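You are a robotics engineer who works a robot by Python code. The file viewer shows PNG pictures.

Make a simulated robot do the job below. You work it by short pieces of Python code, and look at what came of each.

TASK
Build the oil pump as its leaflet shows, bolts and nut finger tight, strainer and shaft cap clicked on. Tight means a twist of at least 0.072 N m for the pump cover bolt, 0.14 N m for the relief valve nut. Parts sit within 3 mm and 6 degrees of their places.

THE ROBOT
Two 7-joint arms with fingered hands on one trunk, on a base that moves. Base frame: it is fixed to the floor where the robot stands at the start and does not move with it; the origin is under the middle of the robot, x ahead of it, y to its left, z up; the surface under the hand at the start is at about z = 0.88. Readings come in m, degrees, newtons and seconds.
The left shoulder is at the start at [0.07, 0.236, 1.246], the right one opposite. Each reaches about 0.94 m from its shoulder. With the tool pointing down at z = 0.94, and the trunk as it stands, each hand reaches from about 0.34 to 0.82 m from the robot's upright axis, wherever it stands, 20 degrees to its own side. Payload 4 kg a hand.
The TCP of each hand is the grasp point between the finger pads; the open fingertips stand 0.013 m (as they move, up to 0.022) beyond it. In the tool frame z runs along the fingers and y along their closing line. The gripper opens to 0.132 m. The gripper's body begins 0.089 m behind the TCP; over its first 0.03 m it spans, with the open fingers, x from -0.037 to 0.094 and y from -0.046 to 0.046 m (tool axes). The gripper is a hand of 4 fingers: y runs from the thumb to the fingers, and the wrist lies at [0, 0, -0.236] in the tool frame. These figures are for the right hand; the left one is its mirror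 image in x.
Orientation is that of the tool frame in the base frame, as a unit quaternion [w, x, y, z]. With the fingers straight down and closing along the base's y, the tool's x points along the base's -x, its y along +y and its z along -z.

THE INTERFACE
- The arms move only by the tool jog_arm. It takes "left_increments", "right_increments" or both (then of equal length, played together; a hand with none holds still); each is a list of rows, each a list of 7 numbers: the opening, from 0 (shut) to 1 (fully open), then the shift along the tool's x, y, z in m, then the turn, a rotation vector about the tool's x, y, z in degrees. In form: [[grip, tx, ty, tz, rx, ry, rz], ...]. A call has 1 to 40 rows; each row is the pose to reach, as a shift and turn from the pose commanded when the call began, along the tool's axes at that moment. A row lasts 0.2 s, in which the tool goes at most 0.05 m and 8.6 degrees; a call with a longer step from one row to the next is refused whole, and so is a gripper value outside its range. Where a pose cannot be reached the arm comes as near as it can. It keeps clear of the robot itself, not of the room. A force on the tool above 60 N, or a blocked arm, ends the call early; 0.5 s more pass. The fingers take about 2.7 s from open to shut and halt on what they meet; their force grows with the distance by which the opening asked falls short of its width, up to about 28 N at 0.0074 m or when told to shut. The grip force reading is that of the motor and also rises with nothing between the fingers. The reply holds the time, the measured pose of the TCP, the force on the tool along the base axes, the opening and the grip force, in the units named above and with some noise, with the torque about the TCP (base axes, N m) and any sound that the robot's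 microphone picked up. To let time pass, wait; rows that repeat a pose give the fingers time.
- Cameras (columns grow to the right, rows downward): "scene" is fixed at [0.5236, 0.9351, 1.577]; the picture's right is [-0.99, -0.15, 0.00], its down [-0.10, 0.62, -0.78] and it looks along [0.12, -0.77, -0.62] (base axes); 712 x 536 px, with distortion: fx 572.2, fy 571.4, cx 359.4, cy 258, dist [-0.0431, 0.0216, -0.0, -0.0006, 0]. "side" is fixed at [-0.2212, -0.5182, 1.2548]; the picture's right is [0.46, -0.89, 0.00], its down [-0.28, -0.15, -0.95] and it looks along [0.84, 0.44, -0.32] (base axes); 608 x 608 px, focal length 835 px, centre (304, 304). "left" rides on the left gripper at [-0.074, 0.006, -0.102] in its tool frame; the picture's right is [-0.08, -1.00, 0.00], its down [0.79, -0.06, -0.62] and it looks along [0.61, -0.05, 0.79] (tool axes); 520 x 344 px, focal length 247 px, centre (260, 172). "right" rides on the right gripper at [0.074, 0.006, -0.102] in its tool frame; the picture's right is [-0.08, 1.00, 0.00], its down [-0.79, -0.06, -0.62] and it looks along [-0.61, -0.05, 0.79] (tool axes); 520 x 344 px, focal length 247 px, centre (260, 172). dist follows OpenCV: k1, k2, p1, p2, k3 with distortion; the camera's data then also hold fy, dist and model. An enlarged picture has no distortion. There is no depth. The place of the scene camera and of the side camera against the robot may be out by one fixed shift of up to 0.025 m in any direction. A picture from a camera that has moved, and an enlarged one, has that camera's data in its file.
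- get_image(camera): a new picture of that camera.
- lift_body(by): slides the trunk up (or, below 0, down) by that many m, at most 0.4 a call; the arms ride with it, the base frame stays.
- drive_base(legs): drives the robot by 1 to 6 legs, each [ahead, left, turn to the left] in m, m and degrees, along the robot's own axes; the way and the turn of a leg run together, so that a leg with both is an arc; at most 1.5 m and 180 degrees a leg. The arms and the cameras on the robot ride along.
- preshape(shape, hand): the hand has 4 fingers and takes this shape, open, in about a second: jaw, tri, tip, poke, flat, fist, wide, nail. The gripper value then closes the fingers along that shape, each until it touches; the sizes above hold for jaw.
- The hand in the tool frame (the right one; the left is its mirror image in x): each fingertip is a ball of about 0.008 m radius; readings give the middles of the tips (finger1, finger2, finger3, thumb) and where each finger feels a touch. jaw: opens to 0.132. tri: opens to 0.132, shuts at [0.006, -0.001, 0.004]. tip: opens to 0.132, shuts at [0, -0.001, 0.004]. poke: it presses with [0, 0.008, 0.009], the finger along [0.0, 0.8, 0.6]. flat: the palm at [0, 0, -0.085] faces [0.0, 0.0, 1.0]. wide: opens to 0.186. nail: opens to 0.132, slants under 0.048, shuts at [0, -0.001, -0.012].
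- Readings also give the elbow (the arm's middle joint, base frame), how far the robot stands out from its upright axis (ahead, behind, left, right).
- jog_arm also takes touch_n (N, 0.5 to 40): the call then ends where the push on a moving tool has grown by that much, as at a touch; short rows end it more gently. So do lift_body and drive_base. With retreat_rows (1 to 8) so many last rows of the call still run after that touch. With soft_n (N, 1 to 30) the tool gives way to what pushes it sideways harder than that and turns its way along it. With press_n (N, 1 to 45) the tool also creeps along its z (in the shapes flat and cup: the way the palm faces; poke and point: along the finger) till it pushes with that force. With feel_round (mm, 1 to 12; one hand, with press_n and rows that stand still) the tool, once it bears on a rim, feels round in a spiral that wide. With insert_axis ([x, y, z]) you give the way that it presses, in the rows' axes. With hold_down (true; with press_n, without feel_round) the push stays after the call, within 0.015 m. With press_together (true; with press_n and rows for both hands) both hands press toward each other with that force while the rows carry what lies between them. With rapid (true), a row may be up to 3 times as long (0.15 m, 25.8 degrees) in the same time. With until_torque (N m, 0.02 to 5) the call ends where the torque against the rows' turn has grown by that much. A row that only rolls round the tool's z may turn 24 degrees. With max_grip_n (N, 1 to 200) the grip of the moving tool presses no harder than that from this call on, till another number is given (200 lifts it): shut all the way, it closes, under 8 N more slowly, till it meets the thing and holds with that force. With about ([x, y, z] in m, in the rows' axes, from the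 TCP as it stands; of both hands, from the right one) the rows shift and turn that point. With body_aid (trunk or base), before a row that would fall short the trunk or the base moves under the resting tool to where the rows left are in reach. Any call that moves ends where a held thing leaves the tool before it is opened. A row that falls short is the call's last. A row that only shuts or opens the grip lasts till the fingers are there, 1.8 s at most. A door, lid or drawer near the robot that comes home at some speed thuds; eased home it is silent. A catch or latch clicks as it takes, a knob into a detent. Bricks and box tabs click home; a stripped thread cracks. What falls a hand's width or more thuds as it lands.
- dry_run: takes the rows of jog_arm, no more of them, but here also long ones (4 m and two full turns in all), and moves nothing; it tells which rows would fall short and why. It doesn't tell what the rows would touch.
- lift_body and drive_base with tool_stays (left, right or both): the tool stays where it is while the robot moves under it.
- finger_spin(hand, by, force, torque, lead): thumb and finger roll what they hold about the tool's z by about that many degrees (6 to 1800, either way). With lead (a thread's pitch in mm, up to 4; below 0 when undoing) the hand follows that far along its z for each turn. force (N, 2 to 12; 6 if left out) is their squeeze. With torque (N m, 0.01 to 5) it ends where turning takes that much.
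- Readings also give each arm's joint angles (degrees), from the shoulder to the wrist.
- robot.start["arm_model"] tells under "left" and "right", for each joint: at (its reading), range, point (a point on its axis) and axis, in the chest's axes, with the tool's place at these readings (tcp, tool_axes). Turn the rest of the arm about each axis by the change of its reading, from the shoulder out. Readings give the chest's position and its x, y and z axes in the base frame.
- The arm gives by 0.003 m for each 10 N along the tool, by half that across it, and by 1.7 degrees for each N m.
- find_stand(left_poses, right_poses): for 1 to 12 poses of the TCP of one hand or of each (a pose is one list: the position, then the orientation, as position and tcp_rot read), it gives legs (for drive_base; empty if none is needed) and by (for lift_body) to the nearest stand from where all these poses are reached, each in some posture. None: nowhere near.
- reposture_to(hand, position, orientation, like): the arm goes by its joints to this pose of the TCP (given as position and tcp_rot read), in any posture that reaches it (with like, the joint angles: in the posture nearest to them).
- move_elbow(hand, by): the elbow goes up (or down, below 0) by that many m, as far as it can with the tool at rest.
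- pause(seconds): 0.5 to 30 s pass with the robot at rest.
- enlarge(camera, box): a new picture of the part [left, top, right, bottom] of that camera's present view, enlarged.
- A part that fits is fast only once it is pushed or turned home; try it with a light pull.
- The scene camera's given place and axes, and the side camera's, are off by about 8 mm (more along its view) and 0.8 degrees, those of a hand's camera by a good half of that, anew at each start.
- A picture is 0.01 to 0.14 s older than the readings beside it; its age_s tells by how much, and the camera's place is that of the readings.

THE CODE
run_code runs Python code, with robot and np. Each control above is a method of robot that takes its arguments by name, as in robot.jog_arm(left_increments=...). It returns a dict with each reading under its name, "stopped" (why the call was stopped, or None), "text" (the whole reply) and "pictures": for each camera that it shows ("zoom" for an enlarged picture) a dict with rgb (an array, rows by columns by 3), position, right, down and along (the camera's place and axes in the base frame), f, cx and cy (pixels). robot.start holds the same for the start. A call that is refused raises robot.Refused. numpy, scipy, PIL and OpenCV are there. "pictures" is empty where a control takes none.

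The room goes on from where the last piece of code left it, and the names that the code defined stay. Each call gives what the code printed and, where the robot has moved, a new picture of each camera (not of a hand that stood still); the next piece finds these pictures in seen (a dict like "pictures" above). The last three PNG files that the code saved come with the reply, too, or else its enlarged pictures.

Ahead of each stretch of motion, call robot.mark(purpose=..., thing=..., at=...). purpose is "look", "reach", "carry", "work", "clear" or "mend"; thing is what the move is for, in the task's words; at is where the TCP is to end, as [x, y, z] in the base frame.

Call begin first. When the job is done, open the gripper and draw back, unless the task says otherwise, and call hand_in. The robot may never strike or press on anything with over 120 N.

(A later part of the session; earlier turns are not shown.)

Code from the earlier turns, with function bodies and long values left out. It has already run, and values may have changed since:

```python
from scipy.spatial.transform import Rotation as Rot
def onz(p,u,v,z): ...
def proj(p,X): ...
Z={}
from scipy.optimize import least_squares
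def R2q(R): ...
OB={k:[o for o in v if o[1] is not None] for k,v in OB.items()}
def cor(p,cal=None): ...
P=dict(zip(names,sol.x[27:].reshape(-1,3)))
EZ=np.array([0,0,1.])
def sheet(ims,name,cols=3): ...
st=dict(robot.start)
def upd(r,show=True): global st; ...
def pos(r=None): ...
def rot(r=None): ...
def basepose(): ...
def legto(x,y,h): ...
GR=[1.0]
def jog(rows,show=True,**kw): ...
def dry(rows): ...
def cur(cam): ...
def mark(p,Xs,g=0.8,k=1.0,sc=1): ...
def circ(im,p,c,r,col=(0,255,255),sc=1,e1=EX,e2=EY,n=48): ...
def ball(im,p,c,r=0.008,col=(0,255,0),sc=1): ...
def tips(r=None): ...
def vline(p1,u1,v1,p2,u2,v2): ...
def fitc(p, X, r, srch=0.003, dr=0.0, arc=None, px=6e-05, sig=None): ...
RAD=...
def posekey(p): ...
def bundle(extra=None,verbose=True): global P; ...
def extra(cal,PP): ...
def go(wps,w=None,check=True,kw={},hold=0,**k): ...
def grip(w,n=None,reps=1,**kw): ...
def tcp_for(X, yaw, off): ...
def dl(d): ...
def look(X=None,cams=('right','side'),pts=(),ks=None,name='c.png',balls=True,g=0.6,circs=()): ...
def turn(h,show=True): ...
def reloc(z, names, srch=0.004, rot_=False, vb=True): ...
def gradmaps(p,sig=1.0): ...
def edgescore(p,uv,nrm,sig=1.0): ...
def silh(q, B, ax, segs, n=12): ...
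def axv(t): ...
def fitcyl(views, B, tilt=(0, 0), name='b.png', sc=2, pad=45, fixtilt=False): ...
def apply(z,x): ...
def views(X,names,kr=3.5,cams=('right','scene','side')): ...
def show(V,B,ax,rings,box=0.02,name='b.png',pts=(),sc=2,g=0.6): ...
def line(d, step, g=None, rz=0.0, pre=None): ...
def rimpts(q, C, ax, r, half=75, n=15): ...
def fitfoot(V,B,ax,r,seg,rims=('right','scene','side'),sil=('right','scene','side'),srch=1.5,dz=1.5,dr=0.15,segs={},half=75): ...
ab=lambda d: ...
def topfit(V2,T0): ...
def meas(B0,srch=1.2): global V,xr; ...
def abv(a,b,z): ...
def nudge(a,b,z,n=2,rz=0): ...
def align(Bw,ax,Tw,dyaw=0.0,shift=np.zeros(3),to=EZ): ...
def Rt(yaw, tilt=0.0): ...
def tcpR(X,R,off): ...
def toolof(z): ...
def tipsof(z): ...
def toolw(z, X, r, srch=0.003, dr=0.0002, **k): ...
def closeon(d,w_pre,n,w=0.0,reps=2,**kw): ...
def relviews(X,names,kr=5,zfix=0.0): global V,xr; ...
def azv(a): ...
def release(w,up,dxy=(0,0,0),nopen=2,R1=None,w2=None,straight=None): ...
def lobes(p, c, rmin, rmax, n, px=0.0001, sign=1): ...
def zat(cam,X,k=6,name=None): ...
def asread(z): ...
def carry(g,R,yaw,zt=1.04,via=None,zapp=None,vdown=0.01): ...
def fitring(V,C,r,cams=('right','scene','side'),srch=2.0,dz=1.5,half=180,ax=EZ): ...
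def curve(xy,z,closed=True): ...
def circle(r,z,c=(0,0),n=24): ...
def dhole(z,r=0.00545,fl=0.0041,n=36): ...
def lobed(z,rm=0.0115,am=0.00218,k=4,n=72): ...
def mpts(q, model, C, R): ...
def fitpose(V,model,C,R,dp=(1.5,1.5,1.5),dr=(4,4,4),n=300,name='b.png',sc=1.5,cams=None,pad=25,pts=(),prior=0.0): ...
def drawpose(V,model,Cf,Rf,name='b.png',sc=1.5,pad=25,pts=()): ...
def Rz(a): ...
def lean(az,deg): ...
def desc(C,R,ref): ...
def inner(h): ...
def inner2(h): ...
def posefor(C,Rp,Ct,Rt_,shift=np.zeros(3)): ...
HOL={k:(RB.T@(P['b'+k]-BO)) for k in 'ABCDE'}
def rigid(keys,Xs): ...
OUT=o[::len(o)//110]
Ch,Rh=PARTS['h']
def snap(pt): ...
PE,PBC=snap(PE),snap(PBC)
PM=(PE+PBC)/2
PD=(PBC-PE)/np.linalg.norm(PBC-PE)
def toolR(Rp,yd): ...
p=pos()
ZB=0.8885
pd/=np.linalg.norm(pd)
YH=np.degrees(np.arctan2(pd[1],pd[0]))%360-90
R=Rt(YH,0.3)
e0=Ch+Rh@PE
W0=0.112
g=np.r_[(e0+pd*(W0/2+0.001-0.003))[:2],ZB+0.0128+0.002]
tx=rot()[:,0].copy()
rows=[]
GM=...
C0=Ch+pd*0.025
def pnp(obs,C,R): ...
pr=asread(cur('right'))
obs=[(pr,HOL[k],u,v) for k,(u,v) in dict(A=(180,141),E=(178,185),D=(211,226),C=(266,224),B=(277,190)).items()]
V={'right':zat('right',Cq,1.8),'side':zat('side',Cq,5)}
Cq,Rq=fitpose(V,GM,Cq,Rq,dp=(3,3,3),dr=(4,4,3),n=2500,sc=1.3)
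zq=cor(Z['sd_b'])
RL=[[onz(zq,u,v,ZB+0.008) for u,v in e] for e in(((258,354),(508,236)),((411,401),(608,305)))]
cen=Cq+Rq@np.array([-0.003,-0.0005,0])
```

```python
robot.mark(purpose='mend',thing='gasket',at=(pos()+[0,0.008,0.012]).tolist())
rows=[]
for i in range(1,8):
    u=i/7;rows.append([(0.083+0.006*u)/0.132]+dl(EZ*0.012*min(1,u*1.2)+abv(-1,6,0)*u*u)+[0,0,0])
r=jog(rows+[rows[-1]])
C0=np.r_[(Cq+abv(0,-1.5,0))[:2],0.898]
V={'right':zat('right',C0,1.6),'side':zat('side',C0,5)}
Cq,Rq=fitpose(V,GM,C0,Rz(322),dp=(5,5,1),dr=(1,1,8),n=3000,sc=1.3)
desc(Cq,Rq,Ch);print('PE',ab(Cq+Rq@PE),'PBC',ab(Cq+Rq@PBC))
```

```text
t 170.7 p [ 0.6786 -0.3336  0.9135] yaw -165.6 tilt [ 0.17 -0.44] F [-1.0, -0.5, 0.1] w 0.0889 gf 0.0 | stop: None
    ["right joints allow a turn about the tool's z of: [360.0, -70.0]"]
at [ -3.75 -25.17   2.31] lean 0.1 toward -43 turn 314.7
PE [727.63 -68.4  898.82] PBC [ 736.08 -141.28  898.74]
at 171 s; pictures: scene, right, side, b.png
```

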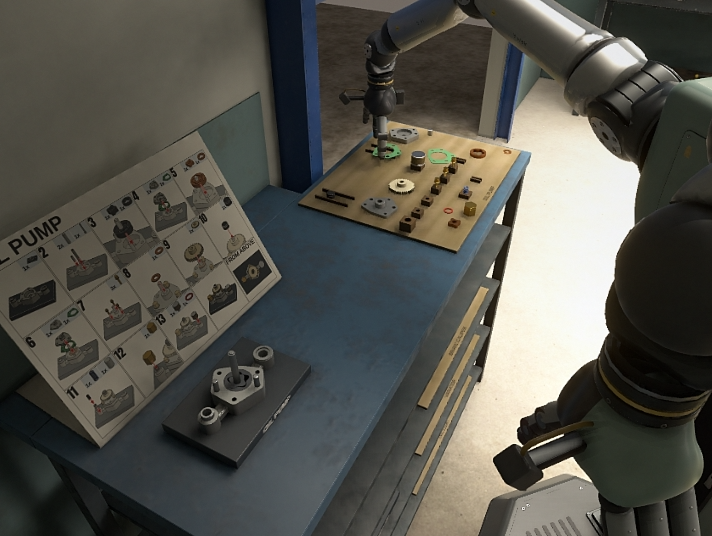

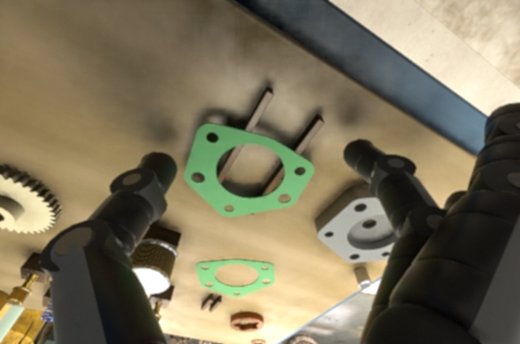

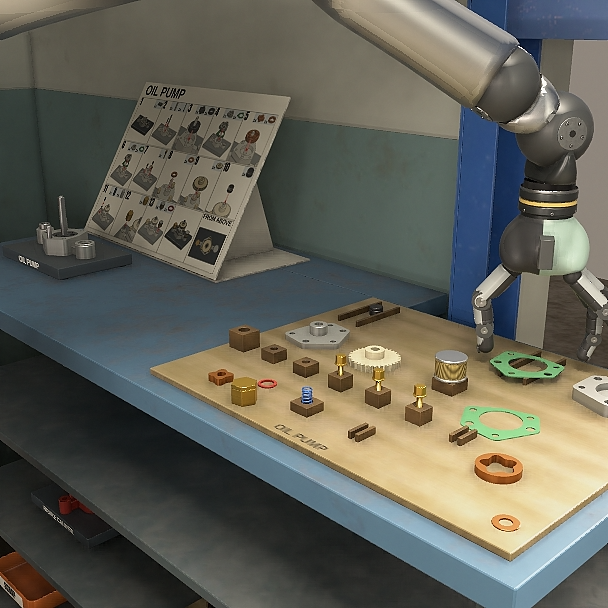

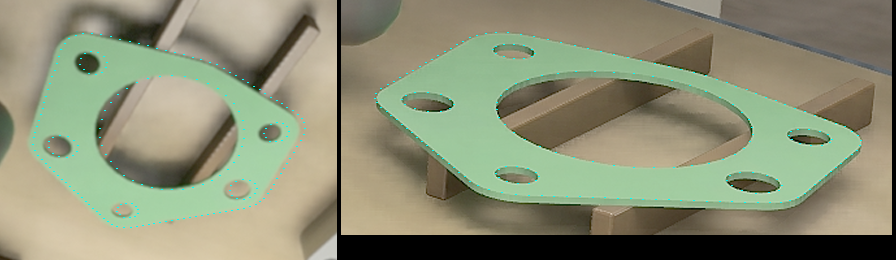

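```python
def addview(key,names,k=3,srch=0.003,X=None):
    X=np.mean([P[n] for n in names],0) if X is None else X
    z=zat('right',X,k);Z[key]=z;ds=[P[n]-fitc(z,P[n],RAD[n]-0.0002,srch)[0] for n in names];d=np.median(ds,0)
    for n in names:
        c,r_,s=fitc(z,P[n]-d,RAD[n]-0.0002,0.0006,0.0002)
        if np.linalg.norm(P[n]-d-c)<0.0005: OB[n].append((key,*proj(cor(z),c)))
    print(key,'shift',ab(d))
addview('r_y194a',['g1','g2','g3','g4','g5'],5);addview('r_y194b',['m1','m2','m3'],4)
Cq2,Rq2=fitpose(V,GM,np.r_[Cq[:2],0.898],Rq,dp=(2,2,0.05),dr=(0.05,0.05,2),n=500,cams=['side'],name=None);desc(Cq2,Rq2,Cq)
Cq,Rq=Cq2,Rq2
pd=Rq@PD;YH=np.degrees(np.arctan2(pd[1],pd[0]))%360-90;R=Rt(YH,0.3)
side_=np.cross(EZ,pd);side_*=np.sign(side_@(Rq@[-1,0,0]))
g=tcpR(Cq+Rq@PM+side_*0.003,R,[0,-0.001,0]);g[2]=ZB+0.0128
robot.mark(purpose='reach',thing='gasket',at=g.tolist())
go([g+[0,0,0.014],g+[0,0,0.003]],w=0.085,yaw=YH,R1=R,rspan=(0,0.6),acc=0.003,vmax=0.006,rnd=0.004);print(ab(pos()-g))
r=jog(line([0,0,-0.007],0.001),touch_n=1.5);print(ab(pos()-g),r['right_fingertips'])
L_=look(X=Cq,ks={'right':1.6,'side':5},pts=[Cq+Rq@PE,Cq+Rq@PBC])
```

```text
r_y194a shift [3.29 0.   0.  ]
r_y194b shift [3.11 0.28 0.  ]
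at [ 3.57  1.95 -1.67] lean 0.0 toward -131 turn 314.5
t 172.6 p [ 0.6634 -0.3308  0.906 ] yaw 168.3 tilt [-0.26 -0.32] F [-0.3, -0.3, -0.2] w 0.0853 gf 0.1 | stop: None
    ["right joints allow a turn about the tool's z of: [360.0, -90.0]"]
[1.21 0.93 4.7 ]
t 174.4 p [ 0.6629 -0.3313  0.9014] yaw 168.3 tilt [-0.38 -0.31] F [0.1, 0.1, 2.4] w 0.0854 gf 0.2 | stop: stopped in row 7 (right hand): the force on the tool changed by as much as was asked; the commanded pose now lies on the row's line, as far along as the tool got
    ['right_touch: [-, [0.0022, 0.0537, 0.0144], -, -]', "right joints allow a turn about the tool's z of: [360.0, -90.0]", "stopped in row 7 (right hand): the force on the tool changed by as much as was asked; the commanded pose now lies on the row's line, as far along as the tool got"]
[0.9 0.3 0.1] [[0.0234, 0.1009, -0.0109], [0.0001, 0.0509, 0.0054], [-0.0229, 0.102, -0.0122], [-0.0001, -0.052, 0.0033]]
at 174 s; pictures: scene, right, side, c.png
```

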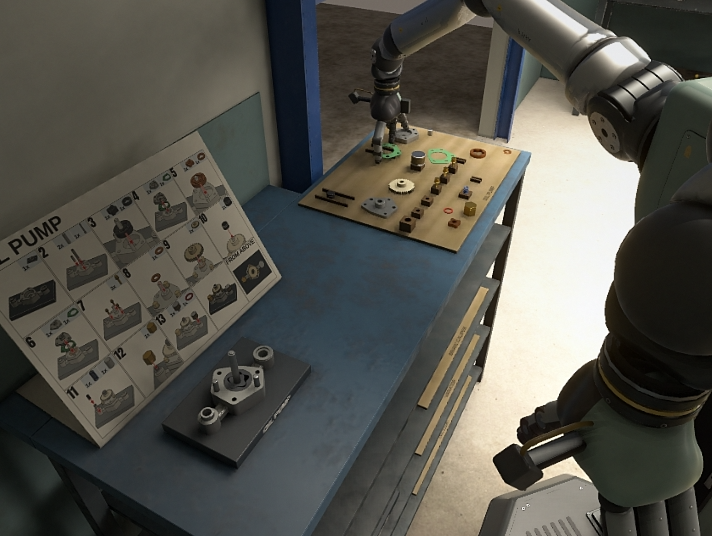

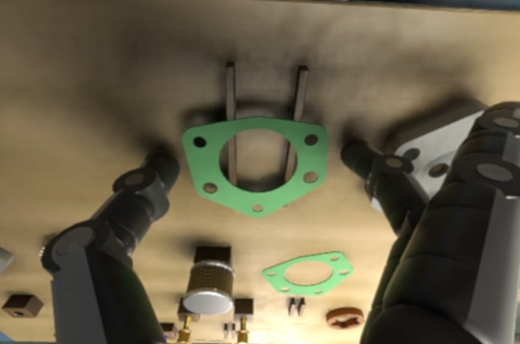

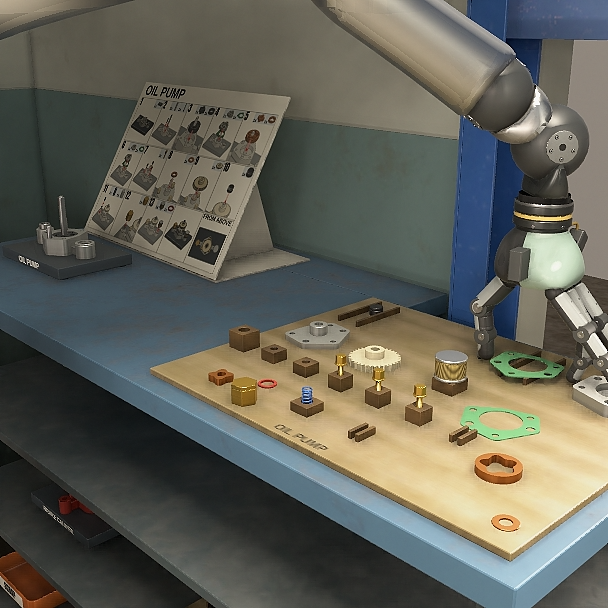

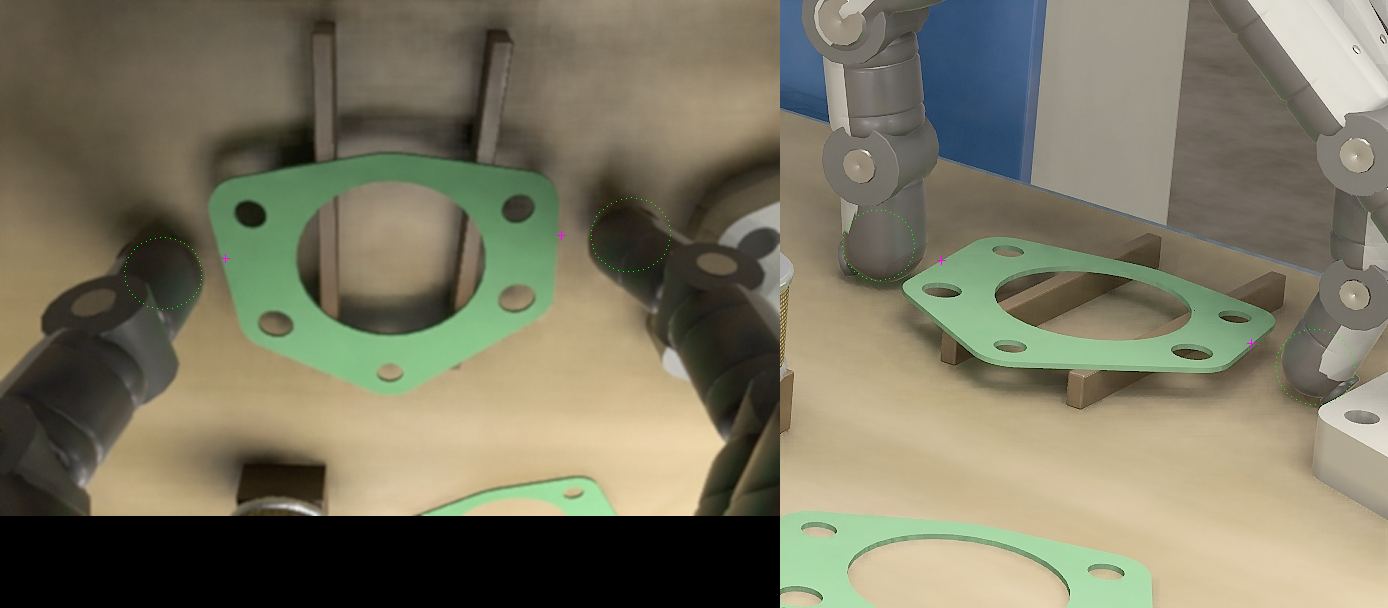

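```python
robot.mark(purpose='reach',thing='gasket',at=(pos()-[0,0,0.001]).tolist())
sh=[0.0,-0.0005,0.0013];rr_=[-1.7,0,0]
rows=[[0.082/0.132]+[0,-0.0003,0.0006]+[-0.8,0,0],[0.079/0.132]+sh+rr_,[0.077/0.132]+sh+rr_]+[[0.067/0.132]+sh+rr_]*4
r=jog(rows,press_n=2.5,max_grip_n=3);print(r['right_fingertips'])
L_=look(X=Cq,ks={'right':1.6,'side':5})
```

```text
t 176.4 p [ 0.6635 -0.33    0.9033] yaw 168.3 tilt [-0.62 -1.55] F [0.7, -0.3, 2.2] w 0.0686 gf 2.9 | stop: None
    ['left_mean force: [-0.01, -0.37, 0.07]', 'right_mean force: [0.29, 1.02, 3.03]', 'right_touch: [-, [-0.0001, 0.0362, 0.0066], -, [0.001, -0.0436, 0.009]]', "right joints allow a turn about the tool's z of: [360.0, -90.0]"]
[[0.023, 0.0909, -0.0022], [0.0002, 0.042, 0.0051], [-0.0227, 0.0911, -0.0035], [-0.001, -0.0451, 0.0026]]
at 176 s; pictures: scene, right, side, c.png
```

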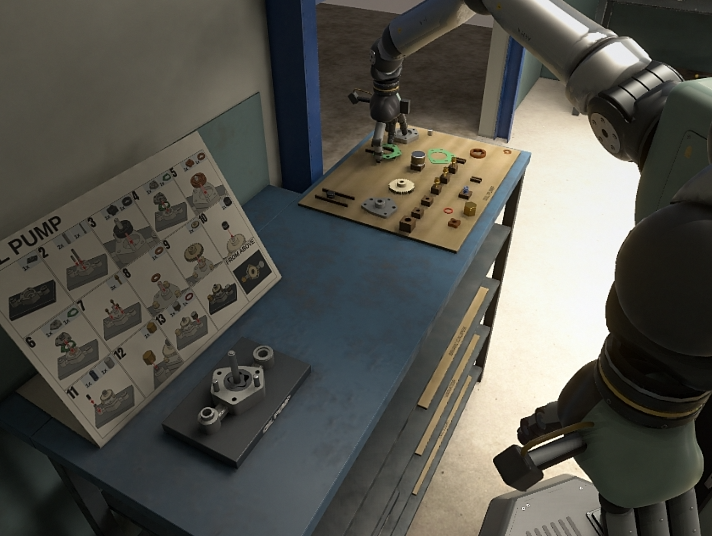

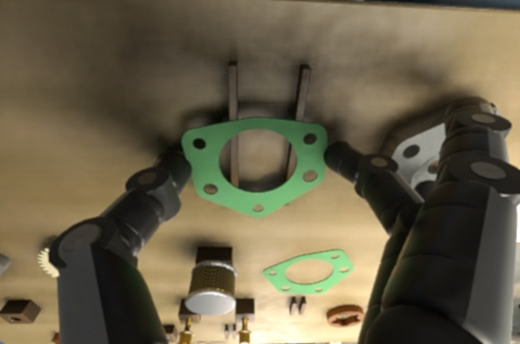

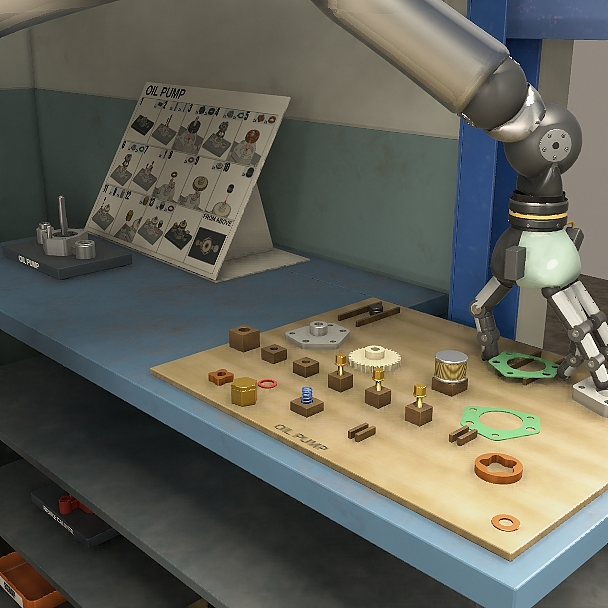

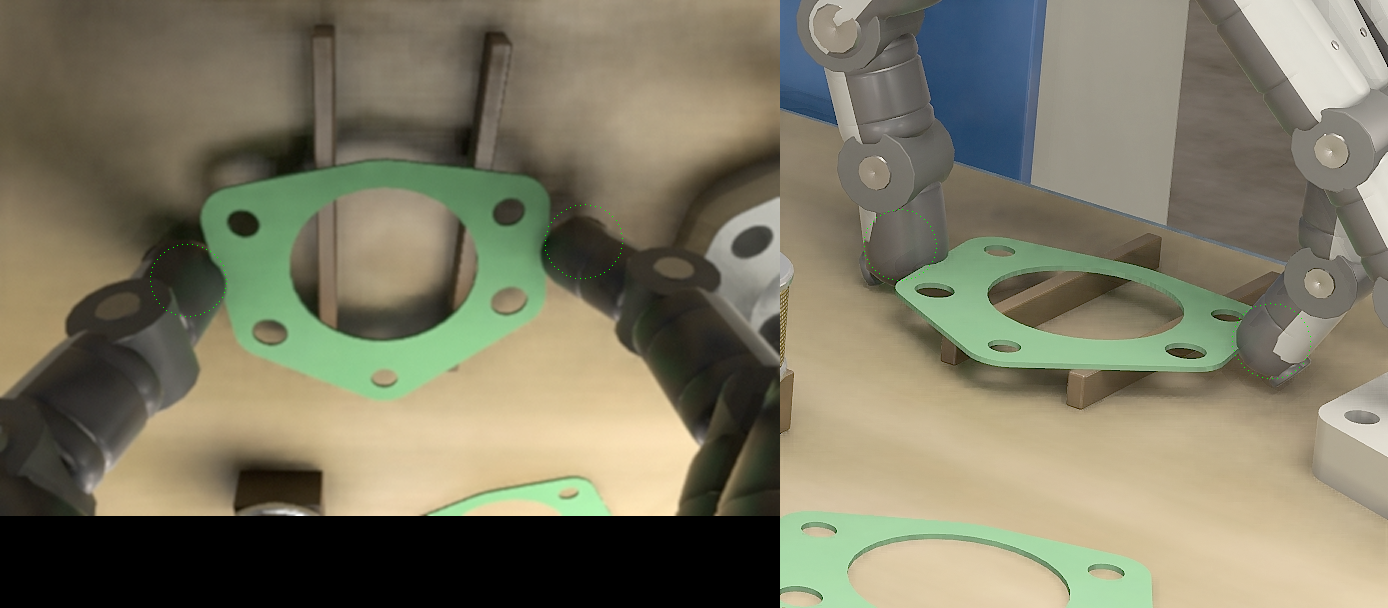

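```python
robot.mark(purpose='carry',thing='gasket',at=(pos()+[0,0,0.009]).tolist())
rows=line([0,0,0.010],0.0035)
r=jog(rows+[rows[-1]]*3,max_grip_n=2);print(r['right_fingertips'])
L_=look(X=Cq+[0,0,0.005],ks={'right':1.6,'side':5})
```

```text
t 177.7 p [ 0.6625 -0.3299  0.9112] yaw 168.3 tilt [-0.65 -1.89] F [0.2, 0.5, 0.0] w 0.0657 gf 0.0 | stop: stopped in row 5 (right hand): the held thing left the tool; the commanded pose is now the measured one
    ['left_mean force: [-0.87, -0.64, -0.95]', 'right_mean force: [-0.3, 0.85, 0.07]', "right joints allow a turn about the tool's z of: [360.0, -90.0]", 'stopped in row 5 (right hand): the held thing left the tool; the commanded pose is now the measured one']
[[0.0227, 0.0993, -0.0086], [-0.0004, 0.0405, 0.0046], [-0.0238, 0.1026, -0.0118], [-0.0006, -0.0428, 0.0037]]
at 178 s; pictures: scene, right, side, c.png
```

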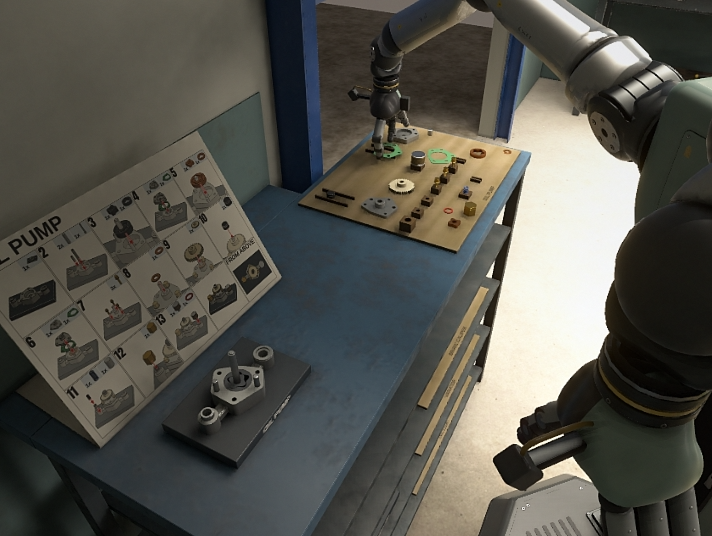

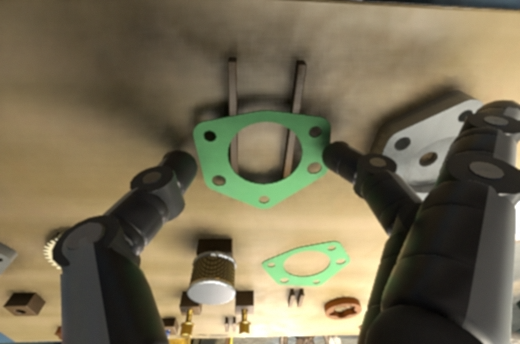

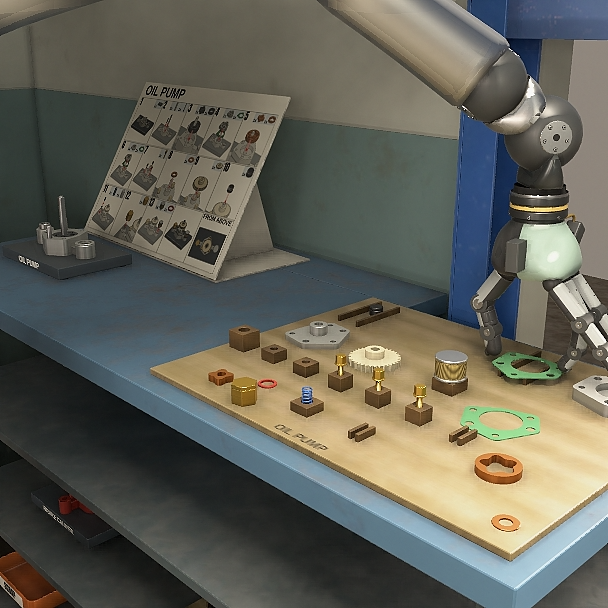

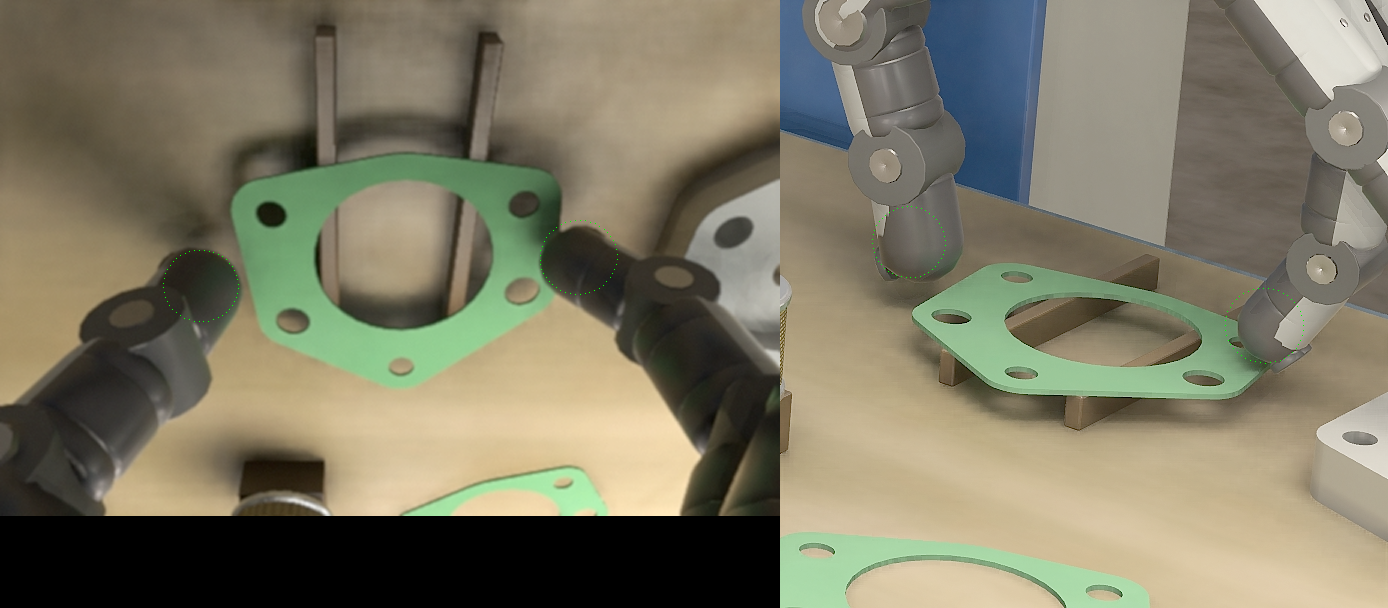

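```python
V={'right':zat('right',Cq,1.6),'side':zat('side',Cq,5)}
Cn,Rn=fitpose(V,GM,np.r_[Cq[:2],0.898]+abv(0,-3,0),Rq,dp=(3,3,0.01),dr=(0.01,0.01,3),n=1500,cams=['side'],name=None,prior=0.0005);desc(Cn,Rn,Cq)
Cq,Rq=Cn,Rn
pd=Rq@PD;pd[2]=0;YH=np.degrees(np.arctan2(pd[1],pd[0]))%360-90;R=Rt(YH,0.7)
side_=np.cross(EZ,pd);side_*=np.sign(side_@(Rq@[-1,0,0]))
g=tcpR(Cq+Rq@PM+side_*0.003,R,[0,-0.001,0]);g[2]=0.9015
robot.mark(purpose='mend',thing='gasket',at=g.tolist())
go([g+[0,0,0.009],g+[0,0,0.001]],w=0.082,yaw=YH,R1=R,rspan=(0,0.4),gspan=(0,0.15),acc=0.002,vmax=0.003,rnd=0.003);print(ab(pos()-g))
r=jog([[GR[0],0,0,0,0,0,0]]*5,press_n=6);print(ab(pos()-g))
r=jog([[0.05/0.132,0,0,0,0,0,0]]*4,press_n=6,max_grip_n=6);print(r['right_fingertips'])
L_=look(X=Cq,ks={'right':1.6,'side':5})
```

```text
at [-2.49 -4.55  0.88] lean 0.0 toward -127 turn 314.9
t 179.4 p [ 0.6592 -0.335   0.903 ] yaw 168.3 tilt [-0.09 -0.91] F [0.7, 0.7, 0.3] w 0.0813 gf 0.2 | stop: None
    ["right joints allow a turn about the tool's z of: [360.0, -90.0]"]
[1.04 0.17 1.5 ]
t 180.6 p [ 0.6587 -0.3352  0.9022] yaw 168.3 tilt [ 0.17 -0.59] F [-0.8, -0.9, 6.1] w 0.0813 gf 0.1 | stop: None
    ['left_mean force: [-0.11, -0.1, -0.18]', 'right_mean force: [-0.1, -0.54, 4.51]', 'right_touch: [-, [-0.0026, 0.0514, 0.014], -, [-0.0019, -0.0553, 0.0131]]', "right joints allow a turn about the tool's z of: [360.0, -90.0]"]
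[ 0.62 -0.18  0.7 ]
t 181.9 p [ 0.659  -0.3356  0.9023] yaw 168.4 tilt [ 0.04 -0.7 ] F [-0.3, -0.5, 6.5] w 0.0682 gf 6.1 | stop: None
    ['left_mean force: [0.06, -0.12, 0.08]', 'right_mean force: [-0.2, 0.48, 6.35]', 'right_touch: [[0.0235, 0.0945, 0.0017], [-0.001, 0.0349, 0.0058], -, [-0.0013, -0.0449, 0.0084]]', "right joints allow a turn about the tool's z of: [360.0, -90.0]"]
[[0.0226, 0.0954, -0.0051], [-0.0008, 0.0388, 0.0045], [-0.0241, 0.0954, -0.0055], [-0.0003, -0.0474, 0.0035]]
at 182 s; pictures: scene, right, side, c.png
```

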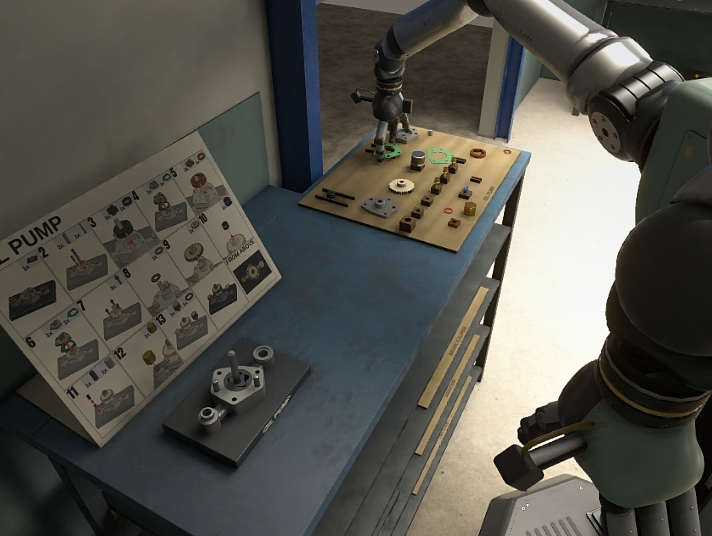

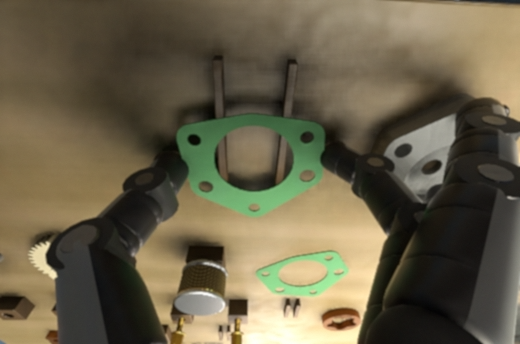

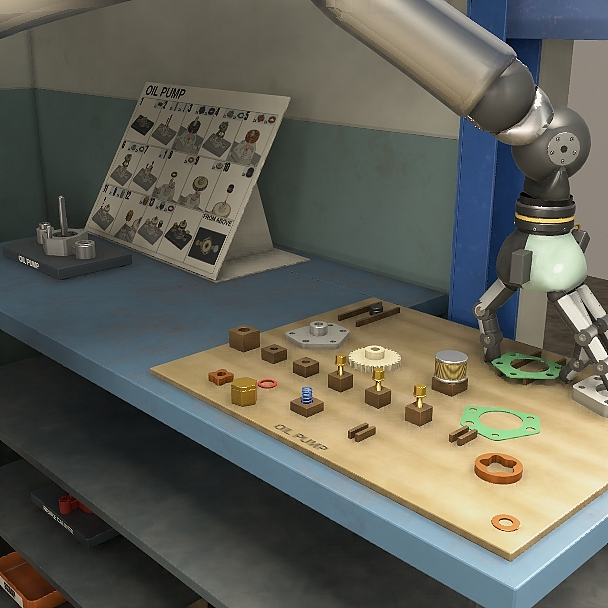

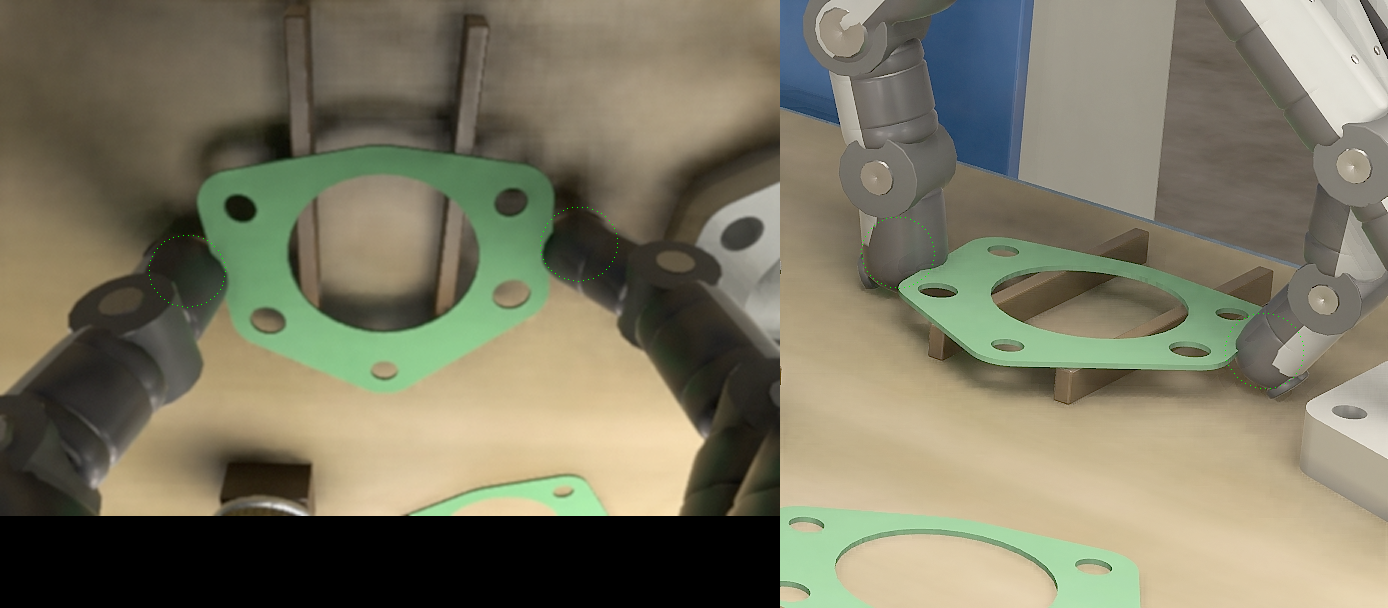

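```python
robot.mark(purpose='carry',thing='gasket',at=(pos()+[0,0,0.01]).tolist())
rows=line([0,0,0.013],0.003)
r=jog(rows+[rows[-1]]*5);print(r['right_fingertips'])
L_=look(X=Cq+[0,0,0.005],ks={'right':1.6,'side':5})
```

```text
t 183.3 p [ 0.6582 -0.3355  0.9081] yaw 168.4 tilt [-0.   -1.15] F [0.0, 0.0, 3.8] w 0.0419 gf 5.6 | stop: stopped in row 5 (right hand): the held thing left the tool; the commanded pose is now the measured one
    ['right_touch: [[0.0191, 0.0862, 0.0083], [-0.0007, 0.0224, -0.0053], [-0.0246, 0.0758, 0.0081], [-0.0036, -0.0353, 0.0135]]', "right joints allow a turn about the tool's z of: [360.0, -90.0]", 'stopped in row 5 (right hand): the held thing left the tool; the commanded pose is now the measured one']
[[0.0228, 0.0795, 0.0029], [-0.0003, 0.0231, 0.0031], [-0.0231, 0.0799, 0.002], [0.0, -0.0321, 0.0032]]
at 183 s; pictures: scene, right, side, c.png
```

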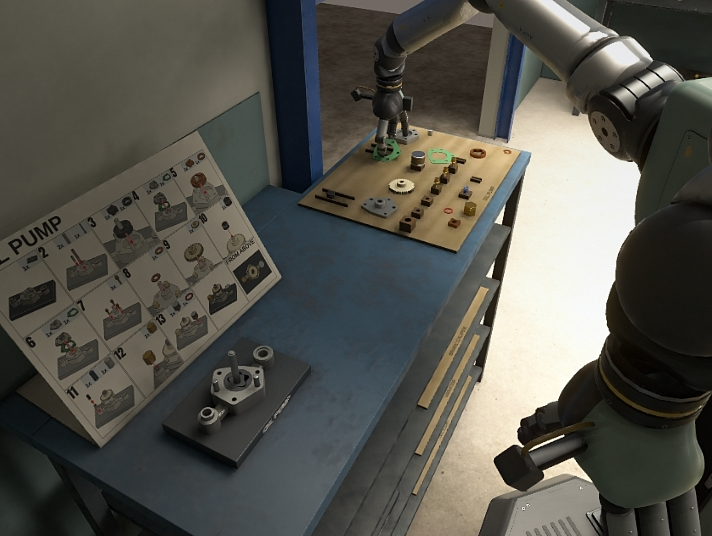

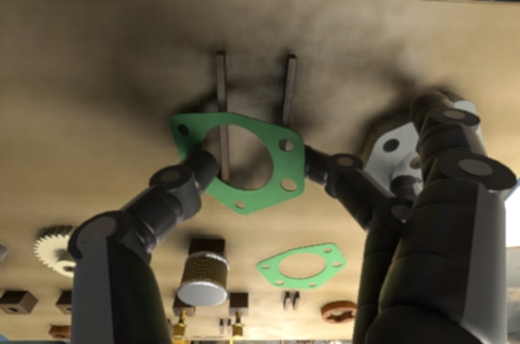

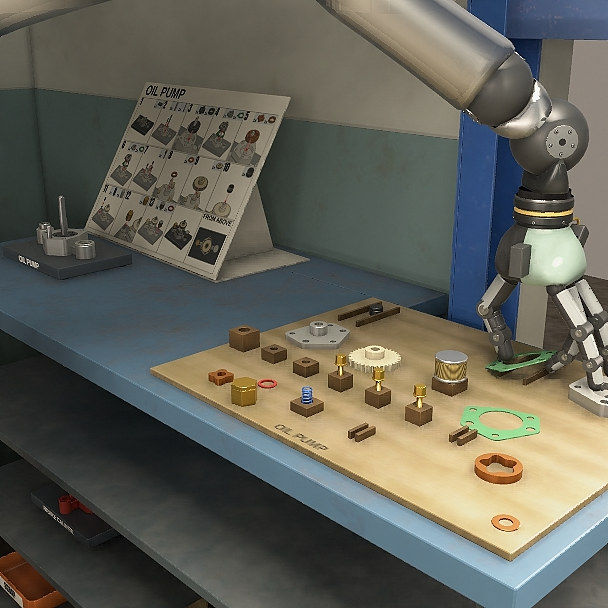

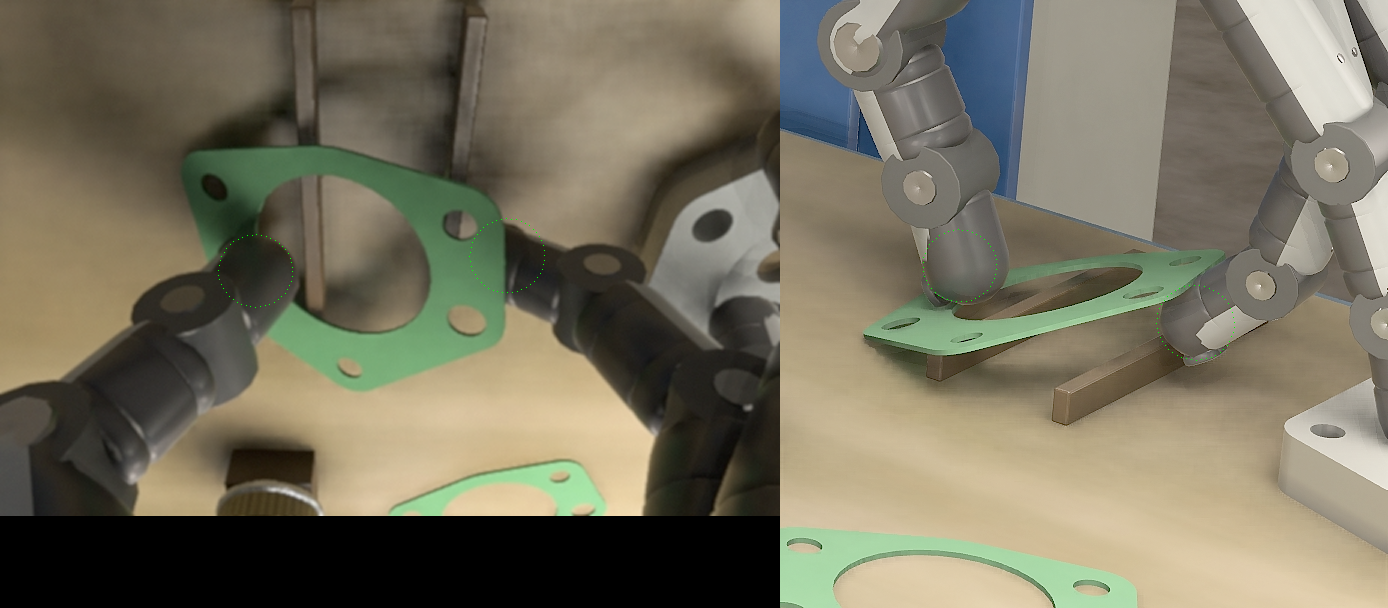

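```python
robot.mark(purpose='mend',thing='gasket',at=(pos()+[0,0,0.025]).tolist())
rows=[[0.05/0.132,0,0,-0.001,0,0,0],[0.058/0.132,0,0.003,-0.003,0,0,0],[0.066/0.132,0,0.006,-0.004,0,0,0],[0.074/0.132,0,0.007,-0.006,0,0,0],[0.08/0.132,0,0.007,-0.013,0,0,0],[0.085/0.132,0,0.005,-0.022,0,0,0],[0.09/0.132,0,0.004,-0.026,0,0,0]]
r=jog(rows,max_grip_n=5)
upd(robot.preshape(shape='nail',hand='right'),False);GR[0]=st['right_grip_width']/0.132
r=grip(0.062,reps=3);print(r['right_fingertips'])
V={'right':zat('right',Cq,1.6),'side':zat('side',Cq+[0,0,0.015],4.5)}
Cn,Rn=fitpose(V,GM,np.r_[Cq[:2],0.898]+abv(0,4,0),Rq,dp=(7,7,0.01),dr=(0.01,0.01,8),n=5000,cams=['side'],name='b.png',prior=0.0002);desc(Cn,Rn,Cq)
im=mark(V['side'],[],0.6,sc=2)
for t in tips()[[1,3]]: ball(im,V['side'],t,sc=2)
sheet([im[200:1000]],'c.png',1)
```

```text
t 185.3 p [ 0.6564 -0.3404  0.9324] yaw 168.3 tilt [ 0.02 -0.92] F [0.6, 0.5, 0.2] w 0.0713 gf 0.0 | stop: None
    ["right joints allow a turn about the tool's z of: [360.0, -100.0]"]
t 188.9 p [ 0.6568 -0.3401  0.9329] yaw 168.3 tilt [ 0.03 -0.81] F [0.2, -1.2, 0.8] w 0.062 gf 0.0 | stop: None
    ['left_mean force: [0.17, 0.1, 0.0]', 'right_mean force: [-0.15, 0.07, -0.11]', "right joints allow a turn about the tool's z of: [360.0, -100.0]"]
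[[0.0229, 0.096, -0.0064], [0.0, 0.0392, -0.0016], [-0.0232, 0.1009, -0.0104], [0.0, -0.0408, -0.0024]]
at [-1.12  8.44 -0.  ] lean 0.0 toward -132 turn 314.2
at 189 s; pictures: scene, right, side, b.png, c.png
```

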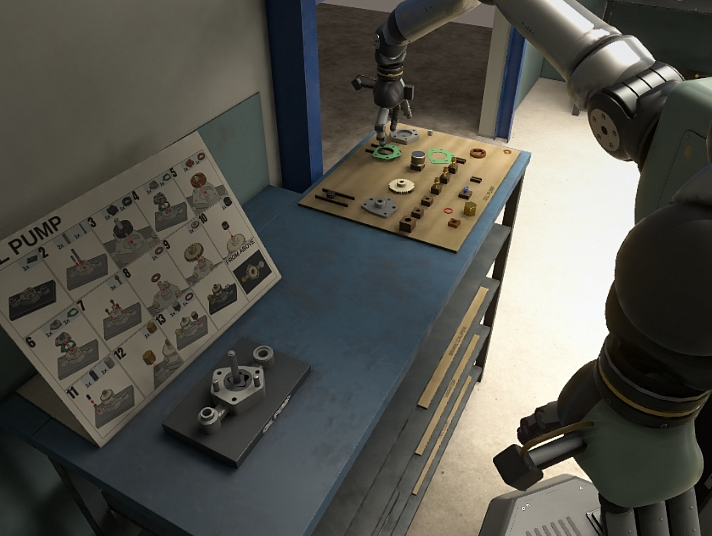

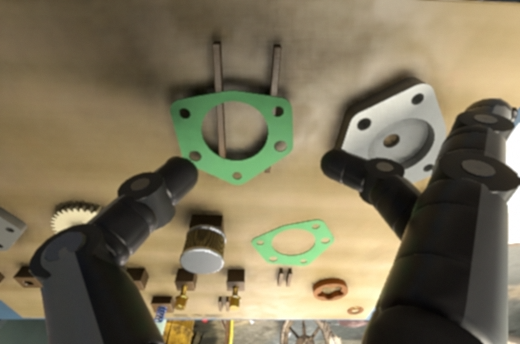

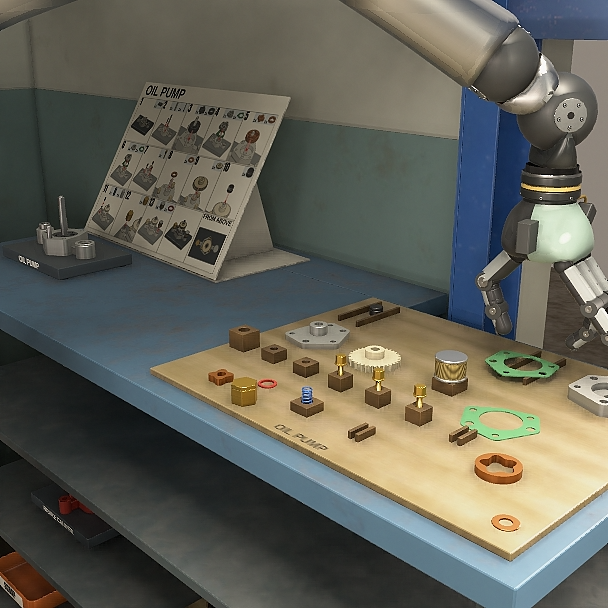

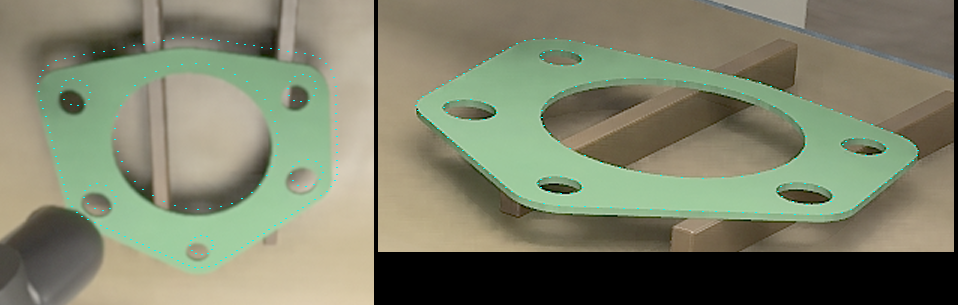

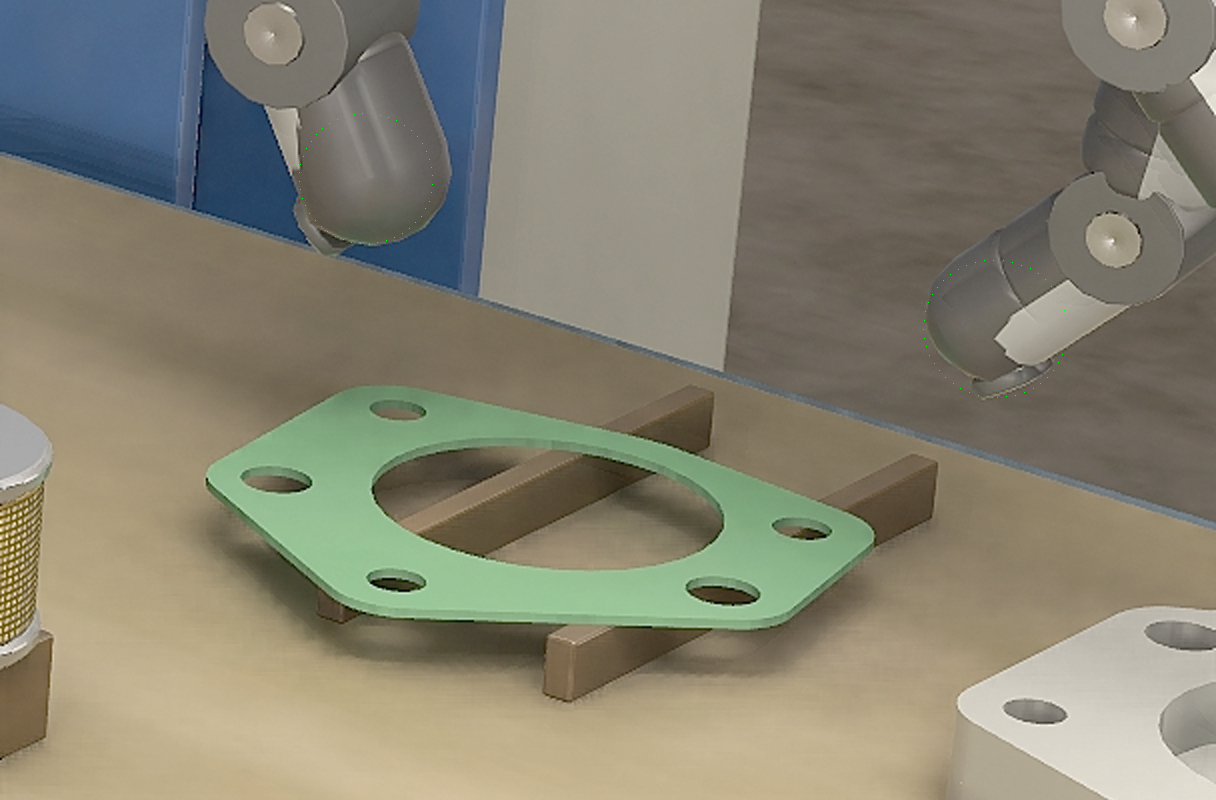

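```python
Cq,Rq=Cn,Rn
addview('r_y168a',['g1','g2','g3','g4','g5'],5)
for n in('m1','m2','m3','m4','m5'): P[n+'_0']=P[n].copy()
pd=-(Rq@PD);pd[2]=0;YH=np.degrees(np.arctan2(pd[1],pd[0]))-90;R=Rt(YH,0.0);print(YH)
side_=np.cross(EZ,pd);side_*=np.sign(side_@(Rq@[-1,0,0]))
g=tcpR(Cq+Rq@PM+side_*0.004,R,[0,-0.002,0.0058])
robot.mark(purpose='mend',thing='gasket',at=g.tolist())
p=pos();go([p+[0,0,0.016],g+[0,0,0.04],g+[0,0,0.008]],yaw=YH,R1=R,rspan=(0.15,0.6),rnd=0.008,acc=0.004,vmax=0.01);print(ab(pos()-g),st['right_fingertips'])
V={'right':zat('right',Cq,1.6),'side':zat('side',Cq+[0,0,0.005],5)}
Cn,Rn=fitpose(V,GM,Cq,Rq,dp=(3,3,0.01),dr=(0.01,0.01,1),n=500,cams=['right'],name=None,prior=0.0002);desc(Cn,Rn,Cq)
print(rot().T@(Cn+Rn@PE-pos()),rot().T@(Cn+Rn@PBC-pos()))
L_=look(X=Cq,ks={'right':1.6,'side':5},pts=[Cq+Rq@PE,Cq+Rq@PBC])
```

```text
r_y168a shift [ 2.37 -0.91  0.  ]
-12.37002893634076
Traceback (most recent call last):
  File "code90", line 8, in <module>
    p=pos();go([p+[0,0,0.016],g+[0,0,0.04],g+[0,0,0.008]],yaw=YH,R1=R,rspan=(0.15,0.6),rnd=0.008,acc=0.004,vmax=0.01);print(ab(pos()-g),st['right_fingertips'])
            ~~^^^^^^^^^^^^^^^^^^^^^^^^^^^^^^^^^^^^^^^^^^^^^^^^^^^^^^^^^^^^^^^^^^^^^^^^^^^^^^^^^^^^^^^^^^^^^^^^^^^^^^^
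  File "code30", line 5, in go
    if not t.startswith('every row'): raise RuntimeError('DRY: '+t)
                                      ^^^^^^^^^^^^^^^^^^^^^^^^^^^^^
RuntimeError: DRY: right hand would fall short: row 26, 27, 28, 29 (row 26: joint 1, 7 at its end (1 is at the shoulder); short by 0.003 m and 80.0 degrees; another posture of the arm reaches the last pose; with body_aid the robot looks for a place from which the rows are in reach)
right fingertips at the last pose, as now bent (base frame): [[0.659, -0.223, 0.918], [0.669, -0.284, 0.913], [0.705, -0.228, 0.922], [0.652, -0.362, 0.914]]
at 189 s; pictures: scene, side, 504_zoom.png
```

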